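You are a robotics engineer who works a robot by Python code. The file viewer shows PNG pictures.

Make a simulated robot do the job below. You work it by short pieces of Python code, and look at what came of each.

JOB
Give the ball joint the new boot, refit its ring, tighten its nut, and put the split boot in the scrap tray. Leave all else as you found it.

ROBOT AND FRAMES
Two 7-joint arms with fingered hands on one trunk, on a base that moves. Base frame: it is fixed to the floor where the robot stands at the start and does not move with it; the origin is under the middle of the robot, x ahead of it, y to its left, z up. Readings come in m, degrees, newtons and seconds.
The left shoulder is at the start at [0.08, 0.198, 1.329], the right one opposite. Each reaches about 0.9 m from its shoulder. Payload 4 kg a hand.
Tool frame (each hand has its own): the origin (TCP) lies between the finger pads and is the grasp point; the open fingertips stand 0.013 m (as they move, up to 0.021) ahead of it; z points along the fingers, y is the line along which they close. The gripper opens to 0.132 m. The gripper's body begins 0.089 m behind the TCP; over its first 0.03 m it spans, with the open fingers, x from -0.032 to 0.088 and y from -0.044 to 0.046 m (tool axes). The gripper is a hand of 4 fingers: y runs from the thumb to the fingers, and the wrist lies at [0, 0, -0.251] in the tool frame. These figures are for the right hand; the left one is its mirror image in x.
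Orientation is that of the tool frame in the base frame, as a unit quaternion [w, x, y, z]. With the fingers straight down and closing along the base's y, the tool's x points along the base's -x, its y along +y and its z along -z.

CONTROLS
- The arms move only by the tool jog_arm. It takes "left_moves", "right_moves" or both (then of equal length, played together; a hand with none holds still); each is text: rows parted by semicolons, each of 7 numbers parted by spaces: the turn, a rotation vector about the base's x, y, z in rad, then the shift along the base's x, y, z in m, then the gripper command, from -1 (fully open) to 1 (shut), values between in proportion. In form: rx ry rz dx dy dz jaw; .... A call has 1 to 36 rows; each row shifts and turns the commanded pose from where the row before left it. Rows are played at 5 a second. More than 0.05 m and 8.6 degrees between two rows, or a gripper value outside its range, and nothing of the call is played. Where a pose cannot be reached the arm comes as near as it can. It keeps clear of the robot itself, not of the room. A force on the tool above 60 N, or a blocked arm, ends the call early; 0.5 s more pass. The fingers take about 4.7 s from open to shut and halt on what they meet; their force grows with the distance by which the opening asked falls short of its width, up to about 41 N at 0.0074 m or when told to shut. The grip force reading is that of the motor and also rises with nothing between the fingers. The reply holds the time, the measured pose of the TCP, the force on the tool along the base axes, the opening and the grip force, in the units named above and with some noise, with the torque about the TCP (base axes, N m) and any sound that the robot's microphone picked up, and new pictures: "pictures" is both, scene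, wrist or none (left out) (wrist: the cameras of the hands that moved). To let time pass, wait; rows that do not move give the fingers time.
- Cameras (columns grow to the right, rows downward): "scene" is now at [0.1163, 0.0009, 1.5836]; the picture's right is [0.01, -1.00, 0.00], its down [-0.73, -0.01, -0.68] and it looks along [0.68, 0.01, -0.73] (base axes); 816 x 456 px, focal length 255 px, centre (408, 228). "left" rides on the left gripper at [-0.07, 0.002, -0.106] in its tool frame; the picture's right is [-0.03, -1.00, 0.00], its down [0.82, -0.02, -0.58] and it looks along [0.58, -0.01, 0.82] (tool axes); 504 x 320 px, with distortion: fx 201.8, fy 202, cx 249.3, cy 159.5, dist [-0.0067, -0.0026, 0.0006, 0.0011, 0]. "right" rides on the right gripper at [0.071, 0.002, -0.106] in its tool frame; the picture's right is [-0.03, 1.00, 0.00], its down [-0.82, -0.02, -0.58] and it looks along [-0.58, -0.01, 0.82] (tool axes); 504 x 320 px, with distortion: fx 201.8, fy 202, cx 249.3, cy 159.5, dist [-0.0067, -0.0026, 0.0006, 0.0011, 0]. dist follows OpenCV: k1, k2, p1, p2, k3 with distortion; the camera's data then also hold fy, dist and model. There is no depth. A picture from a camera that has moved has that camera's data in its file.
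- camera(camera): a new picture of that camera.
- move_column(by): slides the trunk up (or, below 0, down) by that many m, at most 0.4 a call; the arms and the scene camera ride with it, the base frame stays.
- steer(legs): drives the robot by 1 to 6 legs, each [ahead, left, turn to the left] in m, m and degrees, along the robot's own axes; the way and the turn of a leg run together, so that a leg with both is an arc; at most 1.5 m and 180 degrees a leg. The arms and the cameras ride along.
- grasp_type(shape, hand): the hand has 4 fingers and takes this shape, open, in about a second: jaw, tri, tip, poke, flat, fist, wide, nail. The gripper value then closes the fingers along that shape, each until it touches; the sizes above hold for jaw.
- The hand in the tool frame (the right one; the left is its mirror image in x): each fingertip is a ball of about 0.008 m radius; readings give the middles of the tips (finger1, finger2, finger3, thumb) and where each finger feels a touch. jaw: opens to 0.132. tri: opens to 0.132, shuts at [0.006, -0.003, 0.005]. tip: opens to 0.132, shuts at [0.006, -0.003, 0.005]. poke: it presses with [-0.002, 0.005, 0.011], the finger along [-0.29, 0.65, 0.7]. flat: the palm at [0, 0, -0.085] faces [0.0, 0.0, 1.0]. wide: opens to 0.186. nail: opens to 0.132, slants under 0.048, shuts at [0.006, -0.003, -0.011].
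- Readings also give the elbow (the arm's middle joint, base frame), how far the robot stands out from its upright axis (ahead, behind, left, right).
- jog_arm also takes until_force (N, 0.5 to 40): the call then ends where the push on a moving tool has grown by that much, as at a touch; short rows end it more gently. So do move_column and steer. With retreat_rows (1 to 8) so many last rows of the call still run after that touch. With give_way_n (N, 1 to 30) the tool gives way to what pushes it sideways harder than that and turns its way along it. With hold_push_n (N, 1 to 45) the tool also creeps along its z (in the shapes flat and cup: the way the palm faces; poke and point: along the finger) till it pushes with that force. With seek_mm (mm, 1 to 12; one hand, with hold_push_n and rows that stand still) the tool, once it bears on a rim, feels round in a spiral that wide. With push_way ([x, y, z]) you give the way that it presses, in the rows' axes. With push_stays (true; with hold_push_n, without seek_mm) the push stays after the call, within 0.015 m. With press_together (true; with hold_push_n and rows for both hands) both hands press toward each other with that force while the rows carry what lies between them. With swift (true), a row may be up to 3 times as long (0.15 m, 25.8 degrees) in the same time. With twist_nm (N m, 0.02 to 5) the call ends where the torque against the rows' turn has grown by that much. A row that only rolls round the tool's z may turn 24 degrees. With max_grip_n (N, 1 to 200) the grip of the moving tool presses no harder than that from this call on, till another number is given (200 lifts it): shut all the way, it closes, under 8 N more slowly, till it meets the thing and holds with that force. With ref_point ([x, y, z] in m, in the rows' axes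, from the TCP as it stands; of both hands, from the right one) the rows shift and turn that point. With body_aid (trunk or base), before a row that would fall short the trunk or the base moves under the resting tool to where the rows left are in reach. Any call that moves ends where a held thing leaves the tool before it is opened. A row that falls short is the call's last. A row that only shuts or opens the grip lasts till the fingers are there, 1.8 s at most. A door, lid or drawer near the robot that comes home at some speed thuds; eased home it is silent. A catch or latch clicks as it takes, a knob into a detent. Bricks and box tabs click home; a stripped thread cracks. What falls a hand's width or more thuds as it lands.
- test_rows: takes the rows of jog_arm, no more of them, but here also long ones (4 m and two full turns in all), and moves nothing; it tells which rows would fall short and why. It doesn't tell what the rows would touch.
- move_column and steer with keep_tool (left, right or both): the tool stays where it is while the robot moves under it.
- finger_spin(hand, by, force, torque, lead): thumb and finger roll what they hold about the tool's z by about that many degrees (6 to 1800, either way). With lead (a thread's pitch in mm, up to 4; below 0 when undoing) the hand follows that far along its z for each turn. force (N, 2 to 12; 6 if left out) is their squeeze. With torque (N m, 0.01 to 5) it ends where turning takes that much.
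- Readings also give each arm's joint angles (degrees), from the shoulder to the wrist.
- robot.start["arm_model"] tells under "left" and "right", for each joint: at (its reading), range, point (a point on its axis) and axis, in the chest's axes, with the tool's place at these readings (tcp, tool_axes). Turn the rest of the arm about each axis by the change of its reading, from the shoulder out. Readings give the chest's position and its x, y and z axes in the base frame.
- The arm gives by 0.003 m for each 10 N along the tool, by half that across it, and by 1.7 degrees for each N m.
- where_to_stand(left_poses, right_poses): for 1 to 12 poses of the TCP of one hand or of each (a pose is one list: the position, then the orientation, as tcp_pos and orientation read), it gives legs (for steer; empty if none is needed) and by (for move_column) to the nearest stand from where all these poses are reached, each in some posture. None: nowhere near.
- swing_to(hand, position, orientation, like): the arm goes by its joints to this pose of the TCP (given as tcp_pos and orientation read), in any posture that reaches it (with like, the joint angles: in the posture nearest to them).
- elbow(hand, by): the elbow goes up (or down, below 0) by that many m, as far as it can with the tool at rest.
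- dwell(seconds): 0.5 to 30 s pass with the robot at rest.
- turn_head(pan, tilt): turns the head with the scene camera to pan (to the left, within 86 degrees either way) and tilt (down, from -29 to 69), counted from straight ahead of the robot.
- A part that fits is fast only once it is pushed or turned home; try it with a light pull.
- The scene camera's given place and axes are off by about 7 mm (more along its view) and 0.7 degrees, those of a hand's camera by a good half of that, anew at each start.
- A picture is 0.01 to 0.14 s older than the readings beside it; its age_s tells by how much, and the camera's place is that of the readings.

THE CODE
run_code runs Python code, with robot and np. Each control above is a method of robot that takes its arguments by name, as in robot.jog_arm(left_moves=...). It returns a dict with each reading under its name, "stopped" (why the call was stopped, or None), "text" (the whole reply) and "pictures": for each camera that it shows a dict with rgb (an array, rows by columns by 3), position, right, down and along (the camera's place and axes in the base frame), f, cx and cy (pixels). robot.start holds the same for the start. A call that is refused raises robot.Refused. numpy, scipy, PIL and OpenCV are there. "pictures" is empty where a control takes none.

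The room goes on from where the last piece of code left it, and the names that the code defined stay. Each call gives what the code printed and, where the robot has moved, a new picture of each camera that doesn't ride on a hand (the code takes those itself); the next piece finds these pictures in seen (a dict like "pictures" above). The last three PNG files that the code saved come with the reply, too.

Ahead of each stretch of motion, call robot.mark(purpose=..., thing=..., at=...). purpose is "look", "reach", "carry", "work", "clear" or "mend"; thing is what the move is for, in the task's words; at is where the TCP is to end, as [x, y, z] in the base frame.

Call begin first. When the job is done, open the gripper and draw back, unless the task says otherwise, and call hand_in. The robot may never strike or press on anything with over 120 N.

Request:
begin()

```text
The code runs in /workdir/runs/start0.
clock: 0.0
left_tcp_pos: [0.3528, 0.1631, 0.9877]
left_orientation: [0.0, 0.0, 1.0, -0.001]
left_force: [0.3, -0.1, 0.1]
left_ft_torque: [0.03, -0.02, 0.02]
left_opening: 0.1318
left_gripper_force: 0.1
left_shape: jaw
left_fingertips: [[-0.0184, 0.0744, 0.0049], [0.0186, 0.0735, 0.0052], [0.0175, -0.0745, 0.0052], [-0.0179, -0.0739, 0.0046]]
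left_joint angles: [-7.3, -58.1, 95.1, 80.9, 106.8, 162.9, -156.0]
left_elbow: [0.0657, 0.1969, 1.1268]
right_tcp_pos: [0.3651, -0.1338, 0.987]
right_orientation: [0.0, 0.0, 1.0, 0.0]
right_force: [-0.2, 0.0, 0.1]
right_ft_torque: [0.01, -0.04, 0.01]
right_opening: 0.1321
right_gripper_force: 0.0
right_shape: jaw
right_fingertips: [[0.0179, 0.075, 0.005], [-0.0179, 0.0742, 0.0052], [-0.0181, -0.0743, 0.0053], [0.0178, -0.0734, 0.0049]]
right_joint angles: [-12.6, -53.2, 95.0, 76.3, 105.9, 163.9, 28.5]
right_elbow: [0.0842, -0.1952, 1.1274]
trunk travel left (down, up): [-0.738, 0.102]
robot x, y, heading: [0.0, -0.0013, -0.2]
stands out: [0.447, 0.275, 0.275, 0.291]
chest position: [0.0009, -0.0002, 1.3296]
chest axes: [[1.0, 0.0, -0.0008], [0.0, 1.0, 0.0], [0.0008, 0.0, 1.0]]
head pan, tilt: [0.6, 47.2]
at 0 s; pictures: scene
```

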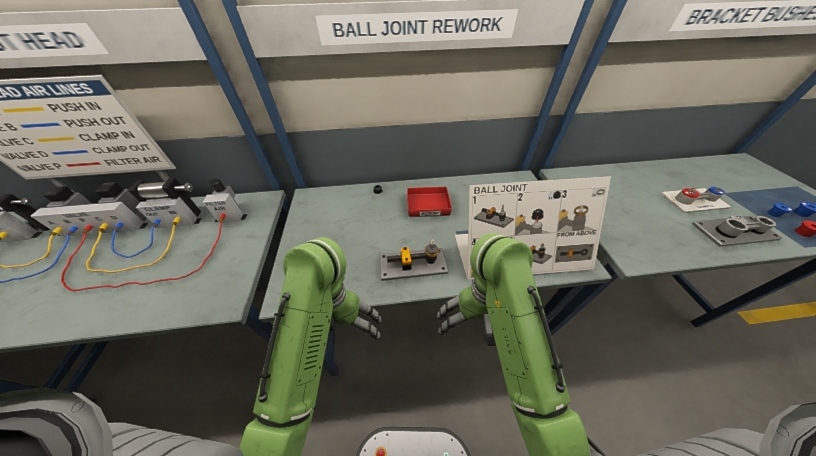

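```python
from PIL import Image
import cv2
print(robot.start.keys())
print(robot.start['arm_model'])
r=robot.camera(camera='scene')
p=r['pictures']['scene']
print({k:v for k,v in p.items() if k!='rgb'})
def crop(p,x0,y0,x1,y1,s,name):
    a=p['rgb'] if isinstance(p,dict) else p
    im=Image.fromarray(np.array(a,dtype=np.uint8)).crop((x0,y0,x1,y1)).resize((int((x1-x0)*s),int((y1-y0)*s)),Image.BICUBIC); im.save(name)
crop(p,450,165,630,285,6,'a.png')
crop(p,350,170,480,290,7,'b.png')
l=robot.camera(camera='left')['pictures']['left']; rr=robot.camera(camera='right')['pictures']['right']
Image.fromarray(np.hstack([l['rgb'],rr['rgb']])).save('c.png')
```

```text
dict_keys(['stopped', 'text', 'clock', 'left_tcp_pos', 'left_orientation', 'left_force', 'left_ft_torque', 'left_opening', 'left_gripper_force', 'left_shape', 'left_fingertips', 'left_joint angles', 'left_elbow', 'right_tcp_pos', 'right_orientation', 'right_force', 'right_ft_torque', 'right_opening', 'right_gripper_force', 'right_shape', 'right_fingertips', 'right_joint angles', 'right_elbow', 'trunk travel left (down, up)', 'robot x, y, heading', 'stands out', 'chest position', 'chest axes', 'head pan, tilt', 'pictures', 'arm_model'])
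{'left': {'at': [-7.28, -58.12, 95.11, 80.9, 106.76, 162.94, -155.99], 'range': [[-107.0, 107.0], [-66.0, 124.0], [-26.0, 95.0], [2.0, 147.0], [-164.0, 164.0], [-164.0, 164.0], [-172.0, 172.0]], 'point': [[0.0788, 0.1975, 0.1003], [0.0789, 0.1975, 0.0002], [-0.0625, 0.2156, -0.0886], [0.0664, 0.1991, -0.201], [0.1687, 0.186, -0.187], [0.3505, 0.1628, -0.0898], [0.3507, 0.1627, -0.1598]], 'axis': [[-0.0008, 0.0, 1.0], [-0.1268, -0.9919, -0.0001], [-0.1268, -0.9919, -0.0001], [-0.1268, -0.9919, -0.0001], [-0.8763, 0.112, -0.4685], [-0.792, 0.3528, 0.4982], [-0.002, 0.0012, 1.0]], 'slides': [False, False, False, False, False, False, False], 'tcp': [0.351, 0.1625, -0.3412], 'tool_axes': [[-1.0, -0.0002, -0.002], [-0.0002, 1.0, -0.0012], [0.002, -0.0012, -1.0]]}, 'right': {'at': [-12.6, -53.18, 94.96, 76.29, 105.85, 163.87, 28.45], 'range': [[-107.0, 107.0], [-66.0, 124.0], [-26.0, 95.0], [2.0, 147.0], [-164.0, 164.0], [-164.0, 164.0], [-172.0, 172.0]], 'point': [[0.0788, -0.1976, 0.1002], [0.0789, -0.1976, 0.0002], [-0.0522, -0.2269, -0.1006], [0.0833, -0.1966, -0.2017], [0.1839, -0.1741, -0.1875], [0.3625, -0.1342, -0.0897], [0.3626, -0.1342, -0.1597]], 'axis': [[0.0008, 0.0, -1.0], [0.2182, -0.9759, 0.0001], [0.2182, -0.9759, 0.0001], [0.2182, -0.9759, 0.0001], [0.8608, 0.1925, 0.4712], [0.762, 0.4127, -0.4991], [0.0011, 0.0006, -1.0]], 'slides': [False, False, False, False, False, False, False], 'tcp': [0.3628, -0.134, -0.341], 'tool_axes': [[-1.0, 0.0003, -0.0011], [0.0003, 1.0, 0.0006], [0.0011, 0.0006, -1.0]]}}
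{'position': array([1.1630e-01, 9.0000e-04, 1.5836e+00]), 'right': array([ 0.0098, -1.    ,  0.    ]), 'down': array([-0.7341, -0.0072, -0.679 ]), 'along': array([ 0.6789,  0.0067, -0.7342]), 'f': 255.0, 'cx': 408.0, 'cy': 228.0, 'age_s': 0.038}
at 0 s; pictures: a.png, b.png, c.png
```

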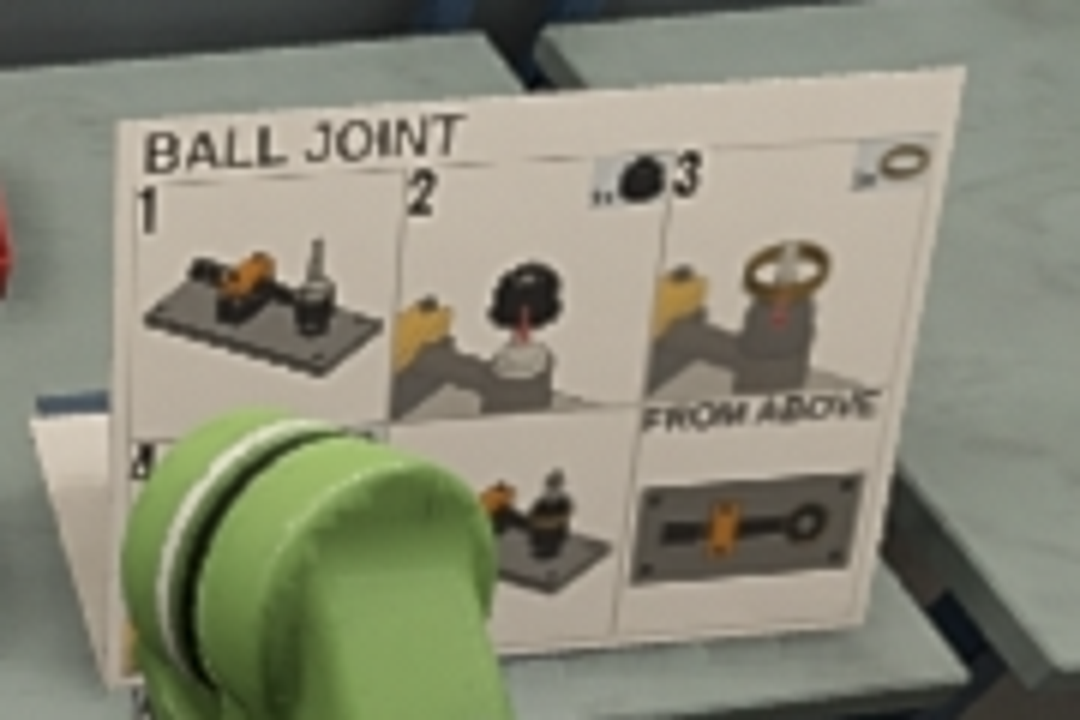

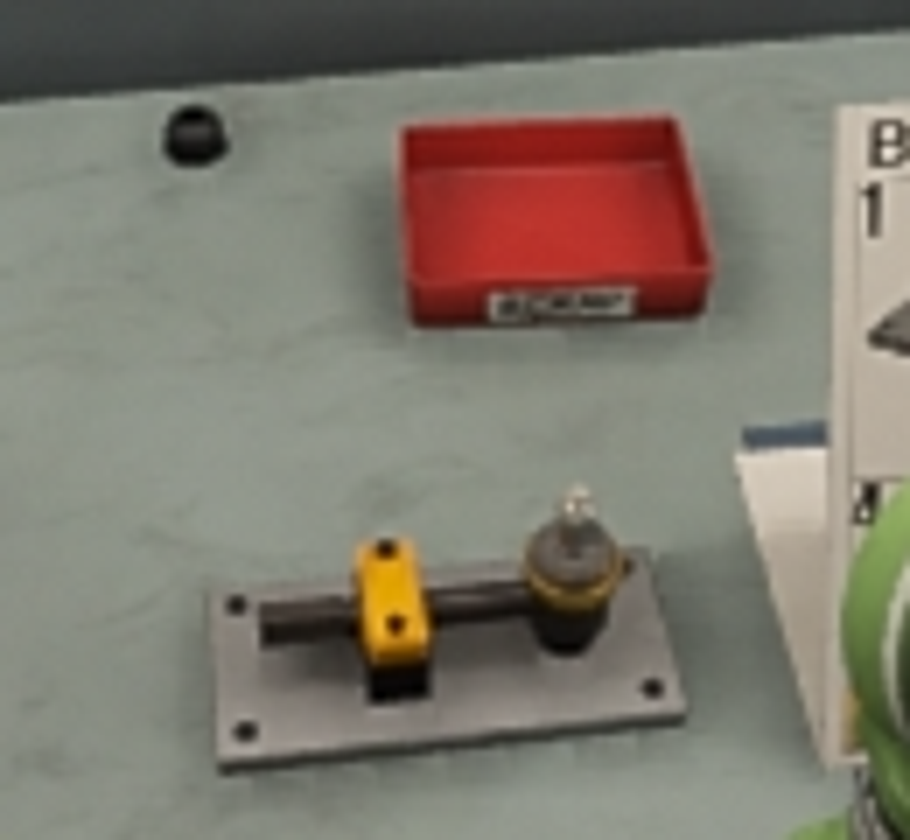

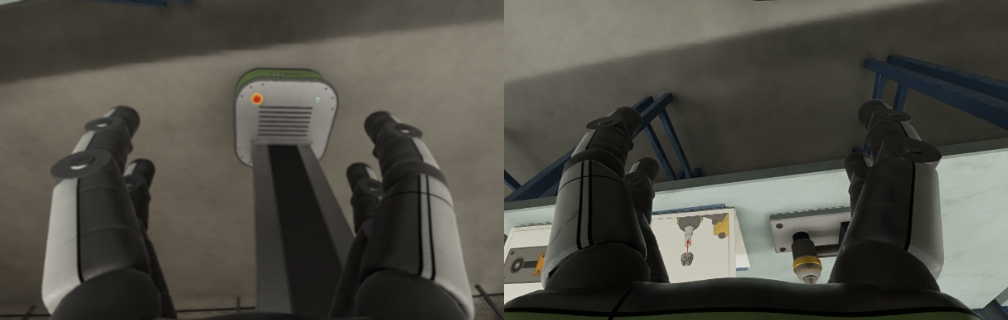

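```python
from scipy.spatial.transform import Rotation as Rot
np.set_printoptions(precision=4,suppress=True)
def ray(p,u,v):
    if 'dist' in p and p['dist'] is not None:
        K=np.array([[p['f'],0,p['cx']],[0,p.get('fy',p['f']),p['cy']],[0,0,1]])
        x,y=cv2.undistortPoints(np.array([[[u,v]]],float),K,np.array(p['dist'],float))[0,0]
    else:
        x=(u-p['cx'])/p['f']; y=(v-p['cy'])/p['f']
    d=np.array(p['along'])+x*np.array(p['right'])+y*np.array(p['down'])
    return np.array(p['position']),d/np.linalg.norm(d)
def onz(p,u,v,z):
    o,d=ray(p,u,v); return o+d*(z-o[2])/d[2]
def tri(*rs):
    A=np.zeros((3,3));b=np.zeros(3)
    for o,d in rs:
        M=np.eye(3)-np.outer(d,d);A+=M;b+=M@o
    X=np.linalg.solve(A,b)
    return X,[np.linalg.norm(np.cross(X-o,d)) for o,d in rs]
def proj(p,X):
    X=np.atleast_2d(X)-np.array(p['position'])
    c=np.stack([X@np.array(p['right']),X@np.array(p['down']),X@np.array(p['along'])],1)
    if 'dist' in p and p['dist'] is not None:
        K=np.array([[p['f'],0,p['cx']],[0,p.get('fy',p['f']),p['cy']],[0,0,1]])
        return cv2.projectPoints(c,np.zeros(3),np.zeros(3),K,np.array(p['dist'],float))[0][:,0]
    return np.stack([p['cx']+p['f']*c[:,0]/c[:,2],p['cy']+p['f']*c[:,1]/c[:,2]],1)
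def avg(cam,n=6):
    ps=[robot.camera(camera=cam)['pictures'][cam] for i in range(n)]
    p=dict(ps[-1]); p['rgb']=np.mean([np.array(q['rgb'],float) for q in ps],0).round().astype(np.uint8)
    for k in ('position','right','down','along'): p[k]=np.mean([q[k] for q in ps],0)
    return p
S0=avg('scene'); R0=avg('right')
print({k:v for k,v in R0.items() if k!='rgb'})
crop(R0,0,160,504,320,3,'a.png')
crop(R0,250,190,370,300,8,'b.png')
crop(S0,370,225,460,290,12,'c.png')
```

```text
{'position': array([ 0.2945, -0.1316,  1.0935]), 'right': array([0.0243, 0.9997, 0.0008]), 'down': array([ 0.8157, -0.0203,  0.5782]), 'along': array([ 0.5781, -0.0134, -0.8159]), 'f': 201.8, 'cx': 249.3, 'cy': 159.5, 'fy': 202.0, 'dist': array([-0.0067, -0.0026,  0.0006,  0.0011,  0.    ]), 'model': 'radial', 'age_s': 0.038}
at 0 s; pictures: a.png, b.png, c.png
```

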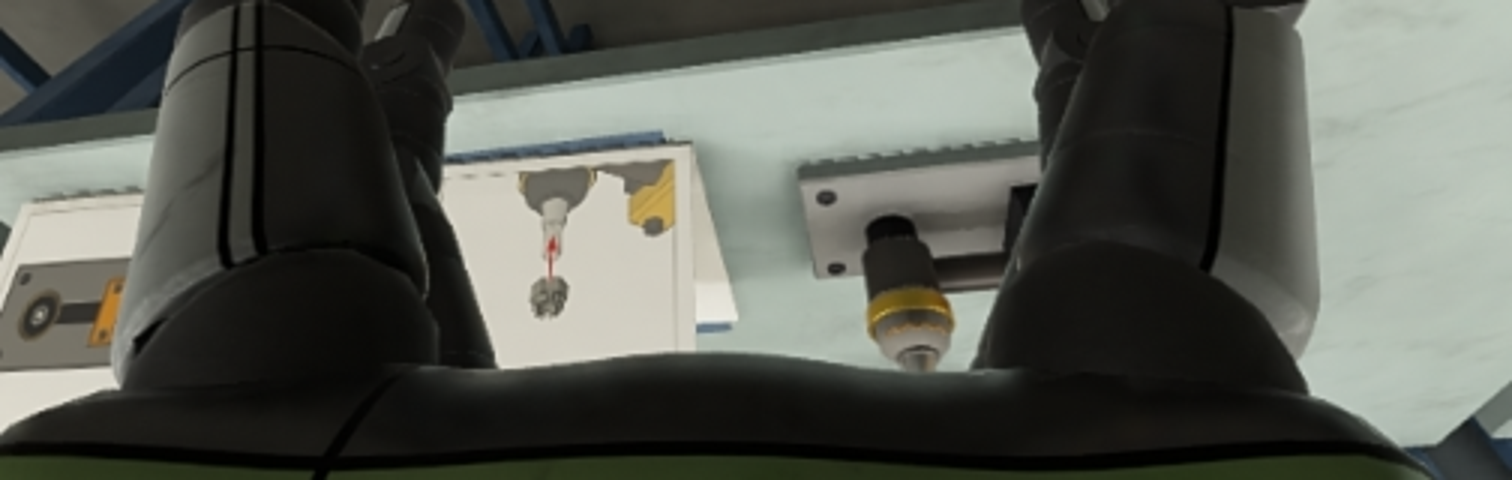

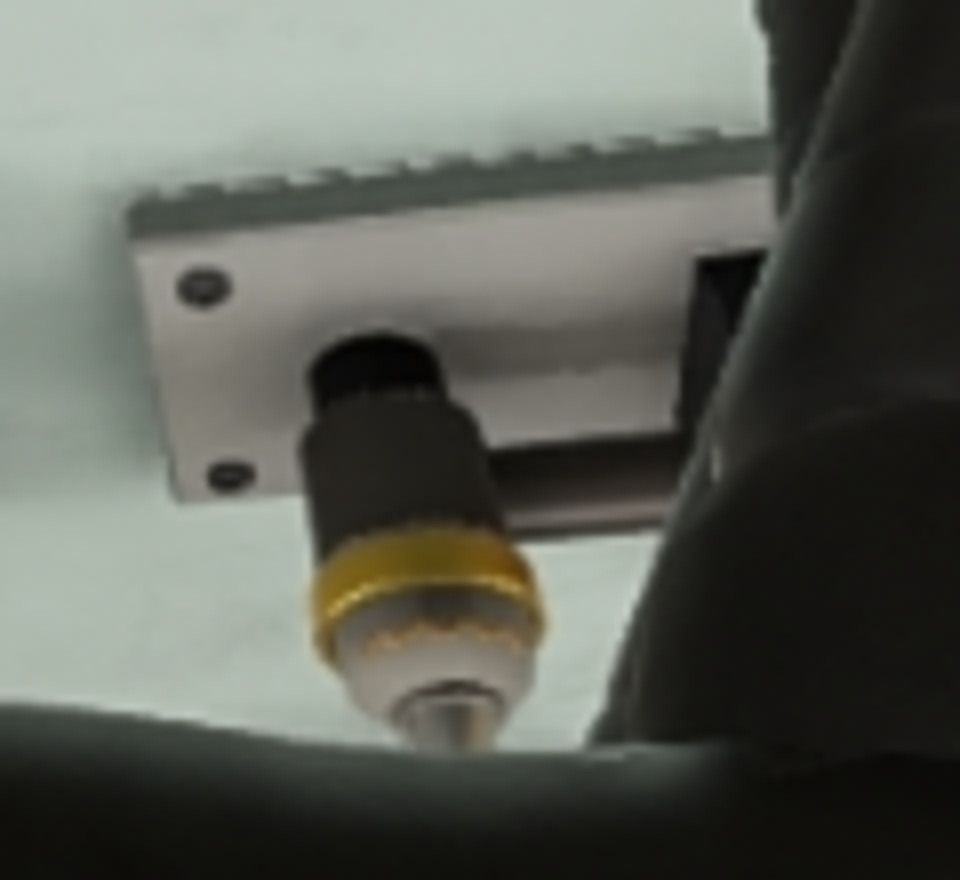

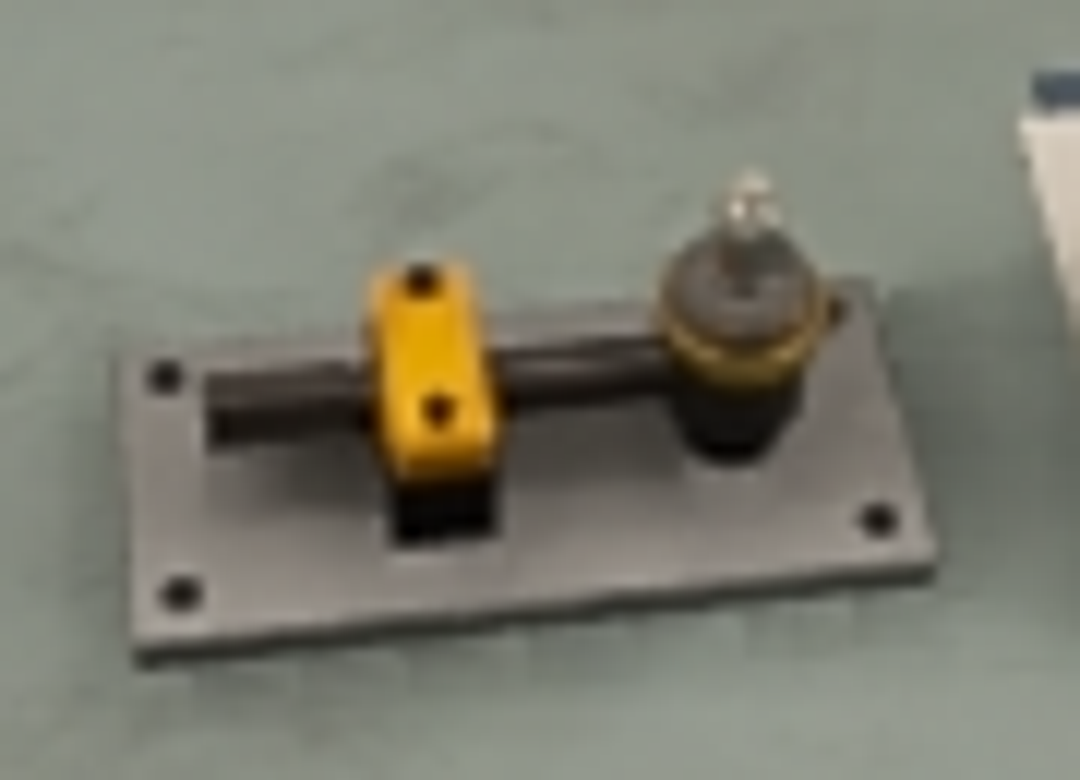

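```python
print(tri(ray(S0,443.2,268.3),ray(R0,275.0,225.4)))
print(tri(ray(S0,439.3,250.7),ray(R0,278.4,248.9)))
print('corner',tri(ray(S0,370+938/12,225+562/12),ray(R0,250+133/8-.5,190+243/8-.5)))
print('boot top',tri(ray(S0,370+742/12,225+272/12),ray(R0,250+448/8-.5,190+708/8-.5)))
print('ring',tri(ray(S0,370+742/12,225+318/12),ray(R0,250+428/8-.5,190+615/8-.5)))
```

```text
(array([ 0.5772, -0.1021,  0.8892]), [np.float64(0.007120139506969139), np.float64(0.007120139506969167)])
(array([ 0.6489, -0.0935,  0.8881]), [np.float64(0.00847615154424503), np.float64(0.008476151544244947)])
corner (array([ 0.5655, -0.117 ,  0.887 ]), [np.float64(0.007277517182199803), np.float64(0.0072775171821997066)])
boot top (array([ 0.6086, -0.0629,  0.9567]), [np.float64(0.006514704527476591), np.float64(0.006514704527476646)])
ring (array([ 0.6048, -0.0638,  0.9419]), [np.float64(0.006531981291440103), np.float64(0.0065319812914402765)])
at 0 s; pictures: none, as the robot has not moved
```

```python
crop(S0,250,165,630,335,4,'a.png')
crop(R0,330,130,504,320,6,'b.png')
for n,uv,z in [('newboot',(378,190),0.89),('tray',(429,204),0.88),('edgeL',(259,318),0.878),('edgeR',(611,277),0.878),('backL',(294,188),0.878),('cardBL',(468,279),0.878),('cardBR',(594,269),0.878),('stud top',(432.5,240.5),1.0)]:
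    print(n,onz(S0,*uv,z))
print(onz(R0,250+428/8-.5,190+615/8-.5,0.942))
```

```text
newboot [0.9788 0.1383 0.89  ]
tray [ 0.9023 -0.0778  0.88  ]
edgeL [0.4163 0.4273 0.878 ]
edgeR [ 0.5616 -0.6444  0.878 ]
backL [1.004  0.5122 0.878 ]
cardBL [ 0.5497 -0.1857  0.878 ]
cardBR [ 0.5915 -0.6047  0.878 ]
stud top [ 0.6059 -0.0673  1.    ]
[ 0.5968 -0.0597  0.942 ]
at 0 s; pictures: a.png, b.png
```

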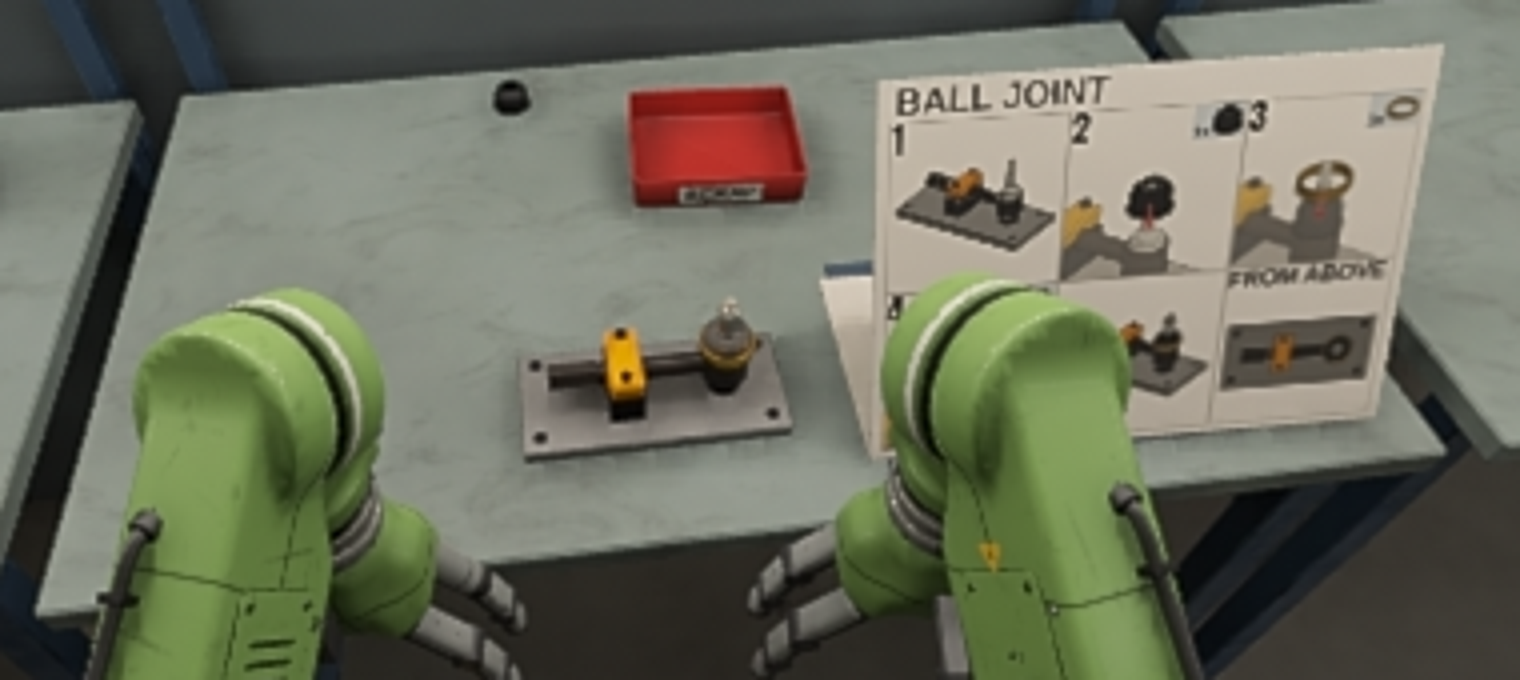

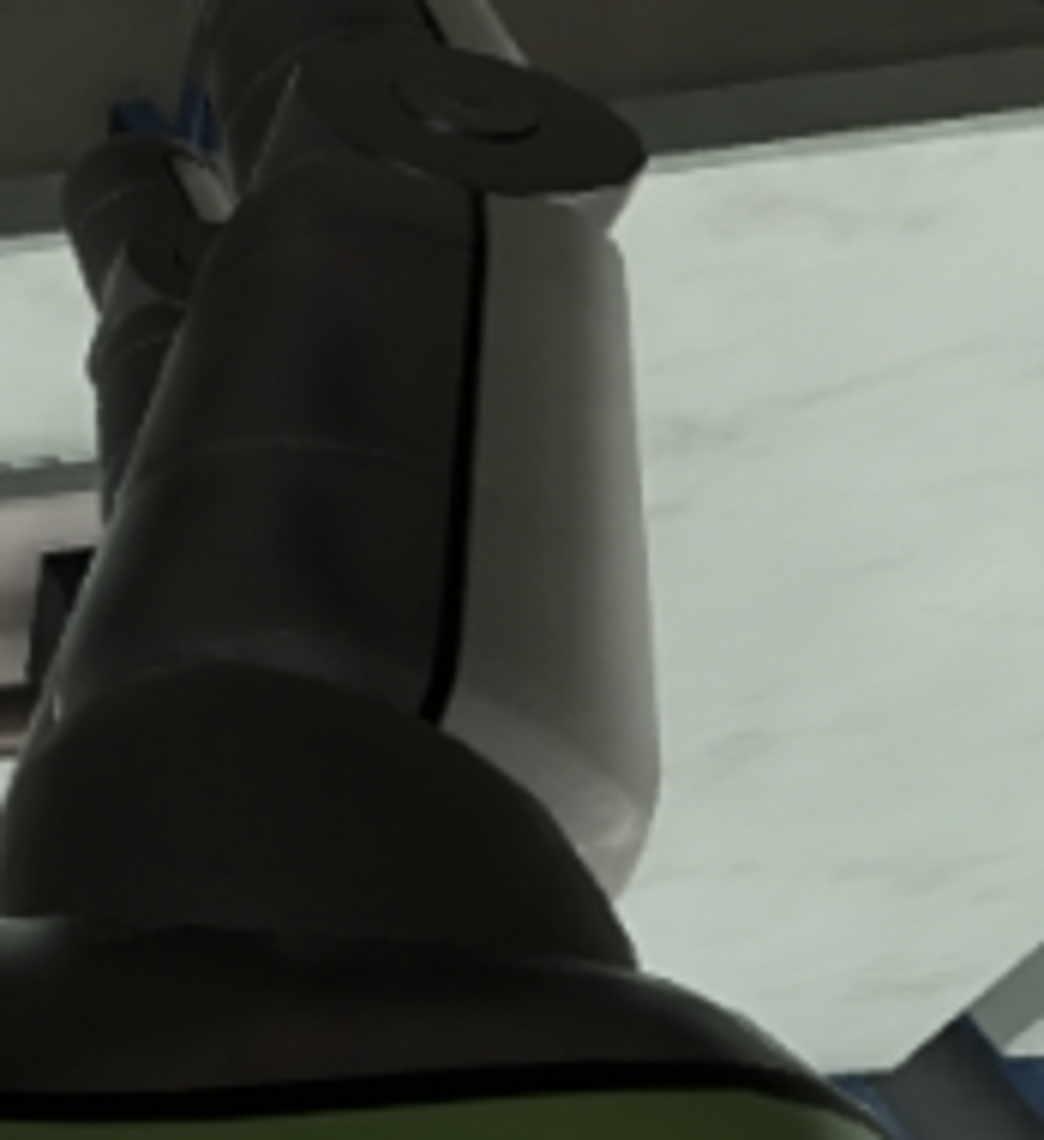

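```python
def qdown(yaw):
    R=Rot.from_euler('z',yaw,degrees=True)*Rot.from_quat([0,1,0,0])
    x,y,z,w=R.as_quat(); return [float(w),float(x),float(y),float(z)]
for yaw in (90,135,180):
    L=[[0.972,0.14,0.892]+qdown(yaw),[0.972,0.14,0.95]+qdown(yaw),[0.88,-0.05,0.92]+qdown(yaw),[0.6,-0.06,0.95]+qdown(yaw),[0.6,-0.06,1.05]+qdown(yaw)]
    Rr=[[0.6,-0.06,0.945]+qdown(0),[0.6,-0.06,1.06]+qdown(0)]
    r=robot.where_to_stand(left_poses=L,right_poses=Rr)
    print(yaw,r['text'])
L0=avg('left',2)
crop(R0,0,0,504,320,2.5,'a.png');crop(L0,0,0,504,320,2.5,'b.png')
```

```text
90 legs: [[0.45, -0.075, 0.0]]
by: 0.1
135 legs: [[0.45, -0.075, 0.0]]
by: 0.1
180 legs: [[0.45, -0.075, 0.0]]
by: 0.1
at 0 s; pictures: scene, a.png, b.png
```

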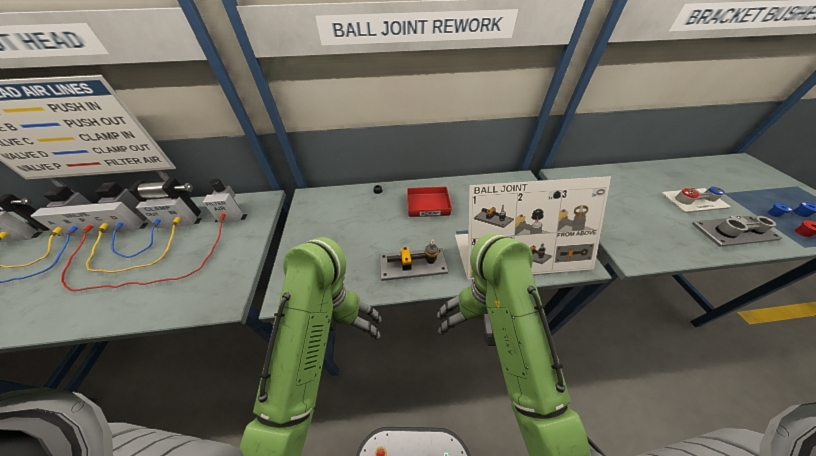

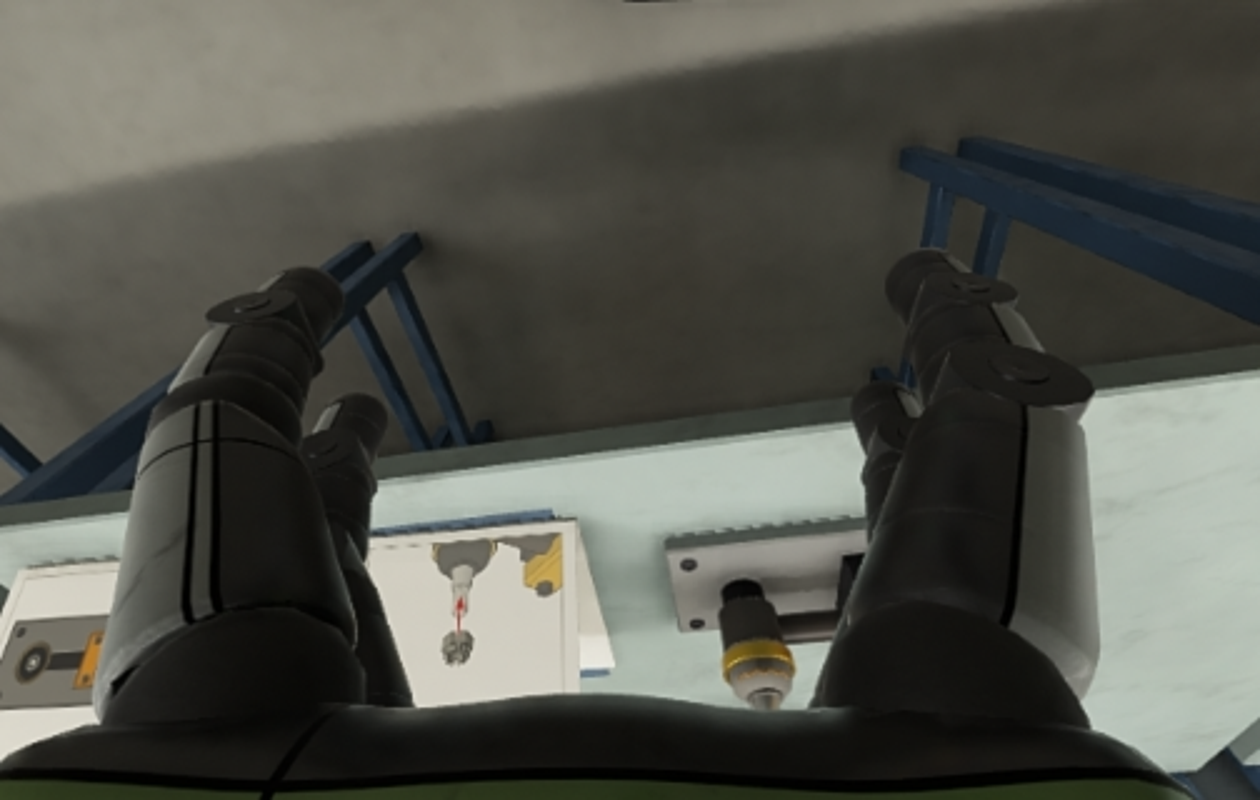

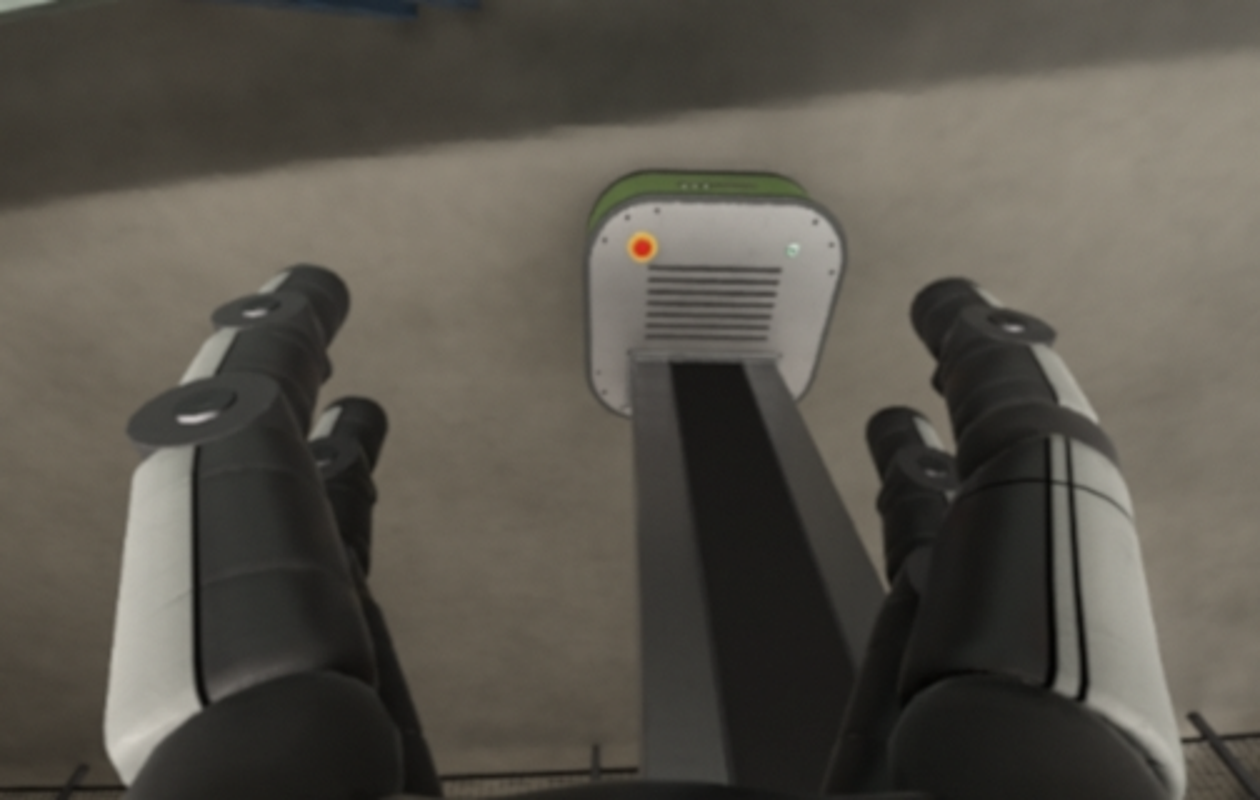

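```python
from scipy.optimize import least_squares
AM=robot.start['arm_model']
def fk(hand,q,pts=False):
    m=AM[hand]; R=np.eye(3); t=np.zeros(3); P=[]
    for i in range(7):
        a=np.array(m['axis'][i]);a=a/np.linalg.norm(a); p=np.array(m['point'][i])
        P.append(R@p+t)
        Ri=Rot.from_rotvec(a*np.radians(q[i]-m['at'][i])).as_matrix()
        t=R@(p-Ri@p)+t; R=R@Ri
    T=R@np.array(m['tcp'])+t; A=R@np.array(m['tool_axes']).T
    return (T,A,P) if pts else (T,A)
def q2R(q): return Rot.from_quat([q[1],q[2],q[3],q[0]])
def ik(hand,pos,quat,base=(0,0,0),cz=1.3296,q0=None):
    m=AM[hand]; lo,hi=np.array(m['range']).T
    Rb=Rot.from_euler('z',base[2],degrees=True)
    p=Rb.inv().apply(np.array(pos)-[base[0],base[1],cz]); Rt=Rb.inv()*q2R(quat)
    q0=np.clip(m['at'] if q0 is None else q0,lo+.01,hi-.01)
    def f(q):
        T,A=fk(hand,q); return np.r_[(T-p)*1000,(Rot.from_matrix(A)*Rt.inv()).as_rotvec()*200,(q-q0)*0.003]
    s=least_squares(f,q0,bounds=(lo,hi)); e=f(s.x)
    return s.x.round(0),round(np.linalg.norm(e[:3]),1),round(np.degrees(np.linalg.norm(e[3:6])/200),1)
for base in [(0.25,0,0),(0.3,0,0),(0.33,-0.03,0)]:
  for cz in (1.33,1.38,1.43):
    print(base,cz)
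    for n,h,p,y in [('nb','left',[0.972,0.14,0.892],90),('nb up','left',[0.972,0.14,0.95],90),('tray','left',[0.88,-0.05,0.91],90),('j','left',[0.6,-0.06,0.95],90),('jup','left',[0.6,-0.06,1.05],90),('j','right',[0.6,-0.06,0.945],0),('jup','right',[0.6,-0.06,1.05],0)]:
        print('  ',n,h,*ik(h,p,qdown(y),base,cz))
for z in (0.25,0.3,0.35): print(onz(L0,700/2.5,360/2.5,z),onz(L0,720/2.5,198/2.5,z))
```

```text
(0.25, 0, 0) 1.33
   nb left [ -5.  73. -12.  19. 153.  91. -22.] 10.4 3.5
   nb up left [ -5.  79. -12.  19. 149. 101. -26.] 4.5 1.6
   tray left [-24.  52.  11.  30. 143. 114. -13.] 0.0 0.0
   j left [-44. -22.  70.  70. 106. 164. -31.] 0.0 0.0
   jup left [-44. -30.  95.  59. 106. 164. -31.] 16.9 5.5
   j right [-27. -41.  77.  82. 108. 161.  45.] 0.0 0.0
   jup right [-27. -54.  95.  85. 106. 164.  43.] 18.9 8.2
(0.25, 0, 0) 1.38
   nb left [ -5.  69. -12.  19. 156.  83. -19.] 17.7 5.7
   nb up left [ -5.  74. -12.  19. 152.  93. -23.] 9.5 3.2
   tray left [-24.  59.  -0.  24. 150.  99.  -6.] 0.0 0.0
   j left [-44. -10.  41.  87. 106. 164. -31.] 0.0 0.0
   jup left [-44. -28.  92.  54. 106. 164. -31.] 0.0 0.0
   j right [-27. -38.  66.  84. 122. 146.  59.] 0.0 0.0
   jup right [-27. -50.  95.  75. 106. 164.  43.] 3.5 1.4
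(0.25, 0, 0) 1.43
   nb left [ -5.  65. -12.  19. 159.  74. -16.] 27.7 8.3
   nb up left [ -5.  70. -12.  19. 156.  84. -19.] 16.4 5.3
   tray left [-24.  66. -12.  19. 156.  83.   0.] 6.2 2.0
   j left [-44. -14.  43.  79. 127. 139. -10.] 0.0 0.0
   jup left [-44. -22.  70.  70. 106. 164. -31.] 0.0 0.0
   j right [-27. -38.  62.  80. 133. 131.  69.] 0.0 0.0
   jup right [-27. -42.  78.  81. 107. 162.  44.] 0.0 0.0
(0.3, 0, 0) 1.33
   nb left [ -6.  48.  13.  31. 143. 112. -31.] 0.0 0.0
   nb up left [ -6.  46.  20.  35. 135. 126. -39.] 0.0 0.0
   tray left [-26.  32.  27.  43. 135. 128. -19.] 0.0 0.0
   j left [-49. -32.  75.  75. 106. 164. -25.] 0.0 0.0
   jup left [-49. -43.  95.  73. 106. 164. -25.] 19.0 7.5
   j right [-32. -50.  75.  93. 106. 164.  48.] 0.0 0.0
   jup right [-32. -66.  95.  97. 106. 164.  48.] 18.1 7.6
(0.3, 0, 0) 1.38
   nb left [ -6.  56.   1.  24. 150.  98. -24.] 0.0 0.0
   nb up left [ -6.  48.  14.  31. 142. 114. -32.] 0.0 0.0
   tray left [-26.  33.  22.  38. 142. 115. -12.] 0.0 0.0
   j left [-49. -20.  47.  91. 106. 164. -25.] 0.0 0.0
   jup left [-49. -39.  95.  63. 106. 164. -25.] 1.6 0.6
   j right [-32. -47.  64.  94. 121. 146.  63.] 0.0 0.0
   jup right [-32. -63.  95.  87. 106. 164.  48.] 2.8 1.2
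(0.3, 0, 0) 1.43
   nb left [ -6.  64. -12.  19. 157.  81. -18.] 6.4 2.0
   nb up left [ -6.  54.   4.  26. 149. 100. -25.] 0.0 0.0
   tray left [-26.  38.  15.  33. 148. 103.  -6.] 0.0 0.0
   j left [-49. -20.  43.  87. 125. 142.  -6.] 0.0 0.0
   jup left [-49. -32.  75.  75. 106. 164. -25.] 0.0 0.0
   j right [-32. -46.  61.  89. 133. 130.  75.] 0.0 0.0
   jup right [-32. -51.  77.  92. 106. 164.  48.] 0.0 0.0
(0.33, -0.03, 0) 1.33
   nb left [ -3.  34.  25.  39. 138. 122. -39.] 0.0 0.0
   nb up left [ -3.  34.  29.  43. 129. 136. -48.] 0.0 0.0
   tray left [-25.  21.  34.  53. 128. 137. -27.] 0.0 0.0
   j left [-50. -43.  78.  83. 106. 164. -24.] 0.0 0.0
   jup left [-50. -56.  95.  88. 106. 164. -24.] 18.7 8.2
   j right [-41. -51.  74.  95. 106. 164.  57.] 0.0 0.0
   jup right [-41. -66.  95.  96. 106. 164.  57.] 20.7 7.3
(0.33, -0.03, 0) 1.38
   nb left [ -3.  36.  19.  34. 145. 109. -32.] 0.0 0.0
   nb up left [ -3.  34.  26.  40. 137. 123. -40.] 0.0 0.0
   tray left [-25.  20.  32.  48. 137. 124. -18.] 0.0 0.0
   j left [-50. -29.  50.  97. 106. 164. -24.] 0.0 0.0
   jup left [-50. -52.  95.  77. 106. 164. -24.] 3.6 1.5
   j right [-41. -46.  62.  97. 120. 148.  71.] 0.0 0.0
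   jup right [-41. -64.  95.  89. 106. 164.  57.] 2.5 1.1
(0.33, -0.03, 0) 1.43
   nb left [ -3.  43.   8.  28. 151.  96. -26.] 0.0 0.0
   nb up left [ -3.  36.  20.  35. 144. 111. -33.] 0.0 0.0
   tray left [-25.  22.  27.  42. 144. 111. -11.] 0.0 0.0
   j left [-50. -28.  42.  96. 124. 143.  -6.] 0.0 0.0
   jup left [-50. -43.  78.  83. 106. 164. -24.] 0.0 0.0
   j right [-41. -47.  59.  91. 133. 131.  84.] 0.0 0.0
   jup right [-41. -53.  77.  94. 106. 164.  57.] 0.0 0.0
[-0.0782  0.0024  0.25  ] [0.2231 0.0042 0.25  ]
[-0.0485  0.0121  0.3   ] [0.2349 0.0137 0.3   ]
[-0.0188  0.0217  0.35  ] [0.2468 0.0233 0.35  ]
at 0 s; pictures: none, as the robot has not moved
```

```python
for base in [(0.28,0.06,-12),(0.29,0.06,-12)]:
  for cz in (1.41,):
    print(base,cz)
    for n,h,p,y in [('nb','left',[0.975,0.14,0.89],90),('nb up','left',[0.975,0.14,0.97],90),('tray','left',[0.88,-0.05,0.90],90),('j','left',[0.6,-0.06,0.95],90),('jup','left',[0.6,-0.06,1.06],90),('j','right',[0.6,-0.06,0.945],0),('jup','right',[0.6,-0.06,1.06],0),('park','right',[0.52,-0.3,1.05],-20),('nutdown','right',[0.52,-0.1,0.89],0)]:
        print('  ',n,h,*ik(h,p,qdown(y),base,cz))
print('legs',onz(R0,910/2.5,160/2.5,0),onz(R0,415/2.5,243/2.5,0))
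print('card BL',onz(R0,693/3,160+143/3,0.88))
```

```text
(0.28, 0.06, -12) 1.41
   nb left [  2.  56.  -2.  23. 153.  92. -18.] 0.0 0.0
   nb up left [  2.  43.  18.  34. 142. 115. -29.] 0.0 0.0
   tray left [-19.  37.  16.  33. 147. 105.  -2.] 0.0 0.0
   j left [-44. -13.  38.  89. 117. 152.  -7.] 0.0 0.0
   jup left [-44. -31.  86.  63. 106. 164. -19.] 0.0 0.0
   j right [-30. -40.  65.  82. 129. 135.  57.] 0.0 0.0
   jup right [-30. -49.  91.  76. 106. 164.  33.] 0.0 0.0
   park right [ 24. -63.  92.  87. 115. 154.   8.] 0.0 0.0
   nutdown right [-26. -57.  60.  92. 141. 116.  65.] 0.0 0.0
(0.29, 0.06, -12) 1.41
   nb left [  2.  47.   7.  27. 150.  97. -20.] 0.0 0.0
   nb up left [  2.  38.  21.  36. 140. 118. -30.] 0.0 0.0
   tray left [-19.  34.  19.  36. 146. 107.  -3.] 0.0 0.0
   j left [-45. -13.  37.  91. 116. 153.  -7.] 0.0 0.0
   jup left [-45. -33.  87.  64. 106. 164. -17.] 0.0 0.0
   j right [-30. -42.  65.  84. 130. 135.  58.] 0.0 0.0
   jup right [-30. -52.  91.  79. 106. 164.  34.] 0.0 0.0
   park right [ 26. -65.  92.  89. 115. 154.   7.] 0.0 0.0
   nutdown right [-26. -59.  59.  94. 142. 115.  66.] 0.0 0.0
legs [0.4997 0.4362 0.    ] [ 0.6412 -0.5946  0.    ]
card BL [ 0.5371 -0.1659  0.88  ]
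at 0 s; pictures: none, as the robot has not moved
```

```python
def show(r,hands=('left','right')):
    print('stopped:',r['stopped'],'t',r['clock'])
    for h in hands:
        print(h,*[f"{k}={r.get(h+'_'+k)}" for k in ('tcp_pos','orientation','force','ft_torque','opening','gripper_force','joint angles')])
    known=set(robot.start.keys())
    for k in r:
        if k not in known: print('  ',k,':',r[k])
robot.mark(purpose='reach',thing='nut of the ball joint',at=[0.61,-0.13,1.07])
r=robot.move_column(by=0.085); show(r)
r=robot.steer(legs=[[0.275,0.105,-12]]); print(r['text'])
R1=avg('right'); S1=avg('scene')
crop(R1,0,0,504,320,2.5,'a.png')
```

```text
stopped: None t 1.6
left tcp_pos=[0.3529, 0.1619, 1.0708] orientation=[0.0, 0.0, 1.0, -0.001] force=[0.2, -0.9, -0.4] ft_torque=[0.05, 0.05, 0.0] opening=0.1318 gripper_force=0.1 joint angles=[-7.3, -58.5, 96.0, 80.4, 106.4, 163.3, -156.4]
right tcp_pos=[0.3642, -0.1334, 1.0719] orientation=[-0.001, 0.0, 1.0, 0.0] force=[0.7, -0.3, 0.2] ft_torque=[0.0, 0.02, 0.02] opening=0.1321 gripper_force=0.1 joint angles=[-12.6, -53.9, 96.2, 75.6, 106.3, 163.4, 28.9]
clock: 4.3
left_tcp_pos: [0.6624, 0.1619, 1.0715]
left_orientation: [0.0, 0.104, 0.995, -0.002]
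left_force: [-0.1, 0.3, 0.3]
left_ft_torque: [0.02, 0.02, 0.01]
left_opening: 0.1318
left_gripper_force: 0.0
left_shape: jaw
left_fingertips: [[-0.0184, 0.0744, 0.0049], [0.0186, 0.0735, 0.0052], [0.0175, -0.0745, 0.0052], [-0.0179, -0.0739, 0.0046]]
left_joint angles: [-7.2, -58.6, 96.1, 80.4, 106.4, 163.4, -156.4]
left_elbow: [0.3907, 0.2583, 1.2132]
right_tcp_pos: [0.6125, -0.1306, 1.0709]
right_orientation: [-0.001, 0.104, 0.995, 0.0]
right_force: [-0.1, 0.5, 0.6]
right_ft_torque: [0.0, 0.02, -0.01]
right_opening: 0.1321
right_gripper_force: 0.1
right_shape: jaw
right_fingertips: [[0.0179, 0.075, 0.005], [-0.0179, 0.0742, 0.0052], [-0.0181, -0.0743, 0.0053], [0.0178, -0.0734, 0.0049]]
right_joint angles: [-12.6, -53.9, 96.3, 75.5, 106.2, 163.5, 28.8]
right_elbow: [0.3244, -0.1356, 1.2137]
trunk travel left (down, up): [-0.821, 0.019]
robot x, y, heading: [0.2822, 0.0783, -12.0]
stands out: [0.449, 0.275, 0.275, 0.291]
chest position: [0.2847, 0.0762, 1.4105]
chest axes: [[0.9783, -0.207, -0.0018], [0.207, 0.9783, -0.0003], [0.0018, 0.0, 1.0]]
head pan, tilt: [0.6, 47.2]
at 4 s; pictures: scene, a.png
```

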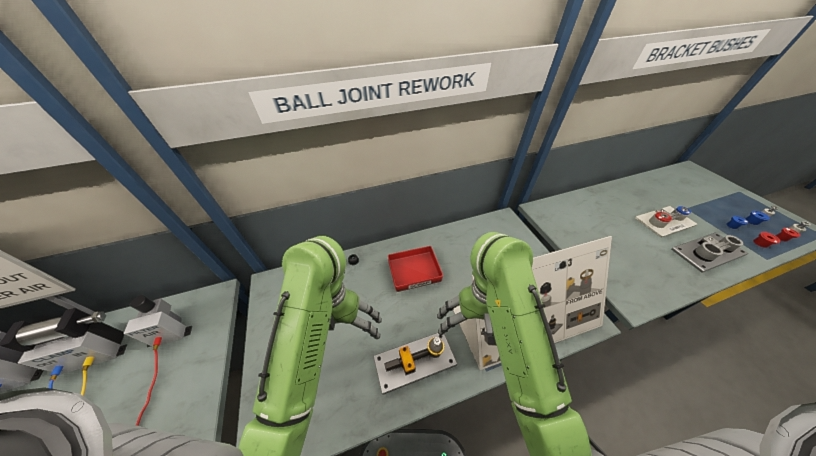

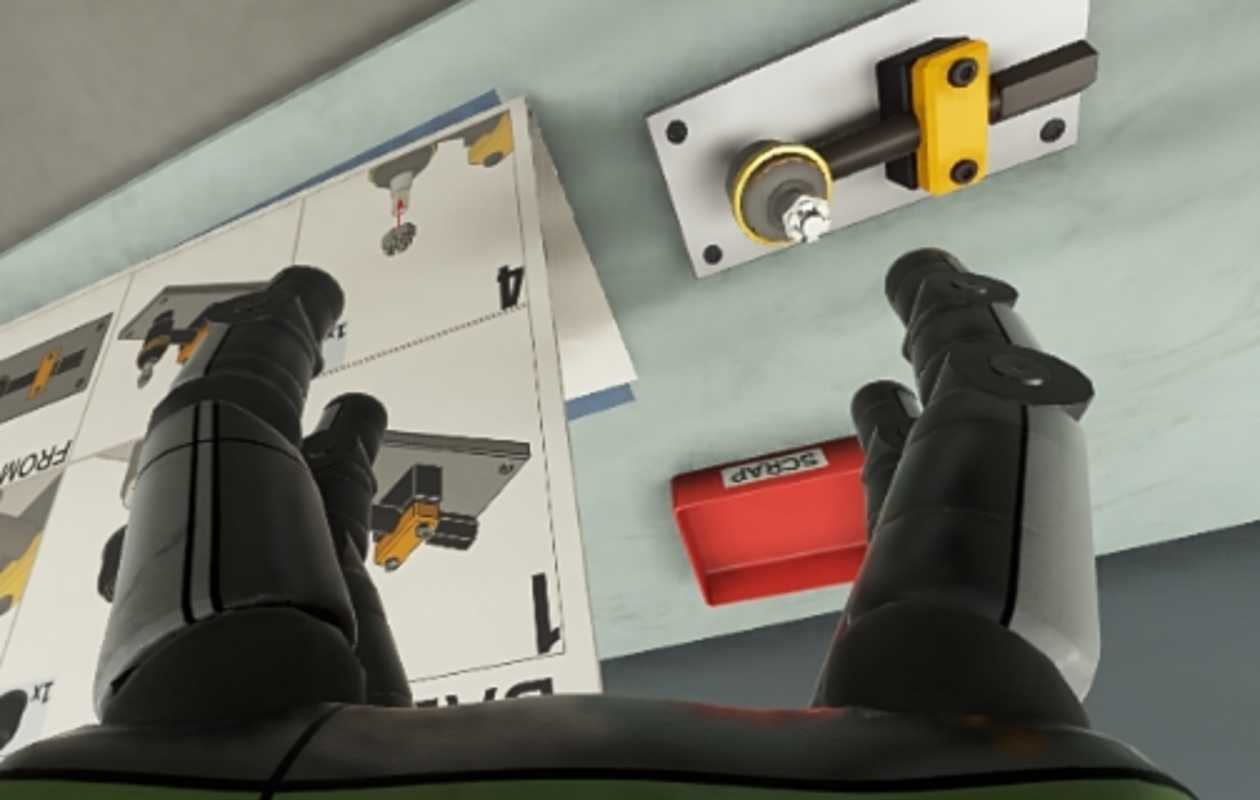

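```python
L1=avg('left')
crop(R1,250,30,370,120,10,'a.png')
crop(L1,0,0,504,320,2.5,'b.png')
crop(S1,335,235,475,400,6,'c.png')
for p in (R1,L1,S1): print({k:v for k,v in p.items() if k in('position','right','down','along')})
```

```text
{'position': array([ 0.5447, -0.1131,  1.1775]), 'right': array([0.2315, 0.9728, 0.0004]), 'down': array([ 0.7948, -0.1895,  0.5765]), 'along': array([ 0.561 , -0.1331, -0.8171])}
{'position': array([0.7326, 0.1492, 1.179 ]), 'right': array([-0.1817, -0.9833,  0.0027]), 'down': array([-0.8007,  0.1495,  0.5801]), 'along': array([-0.5708,  0.1033, -0.8145])}
{'position': array([0.3985, 0.0531, 1.6659]), 'right': array([-0.1973, -0.9803,  0.0003]), 'down': array([-0.7204,  0.1448, -0.6783]), 'along': array([ 0.6649, -0.1341, -0.7348])}
at 4 s; pictures: a.png, b.png, c.png
```

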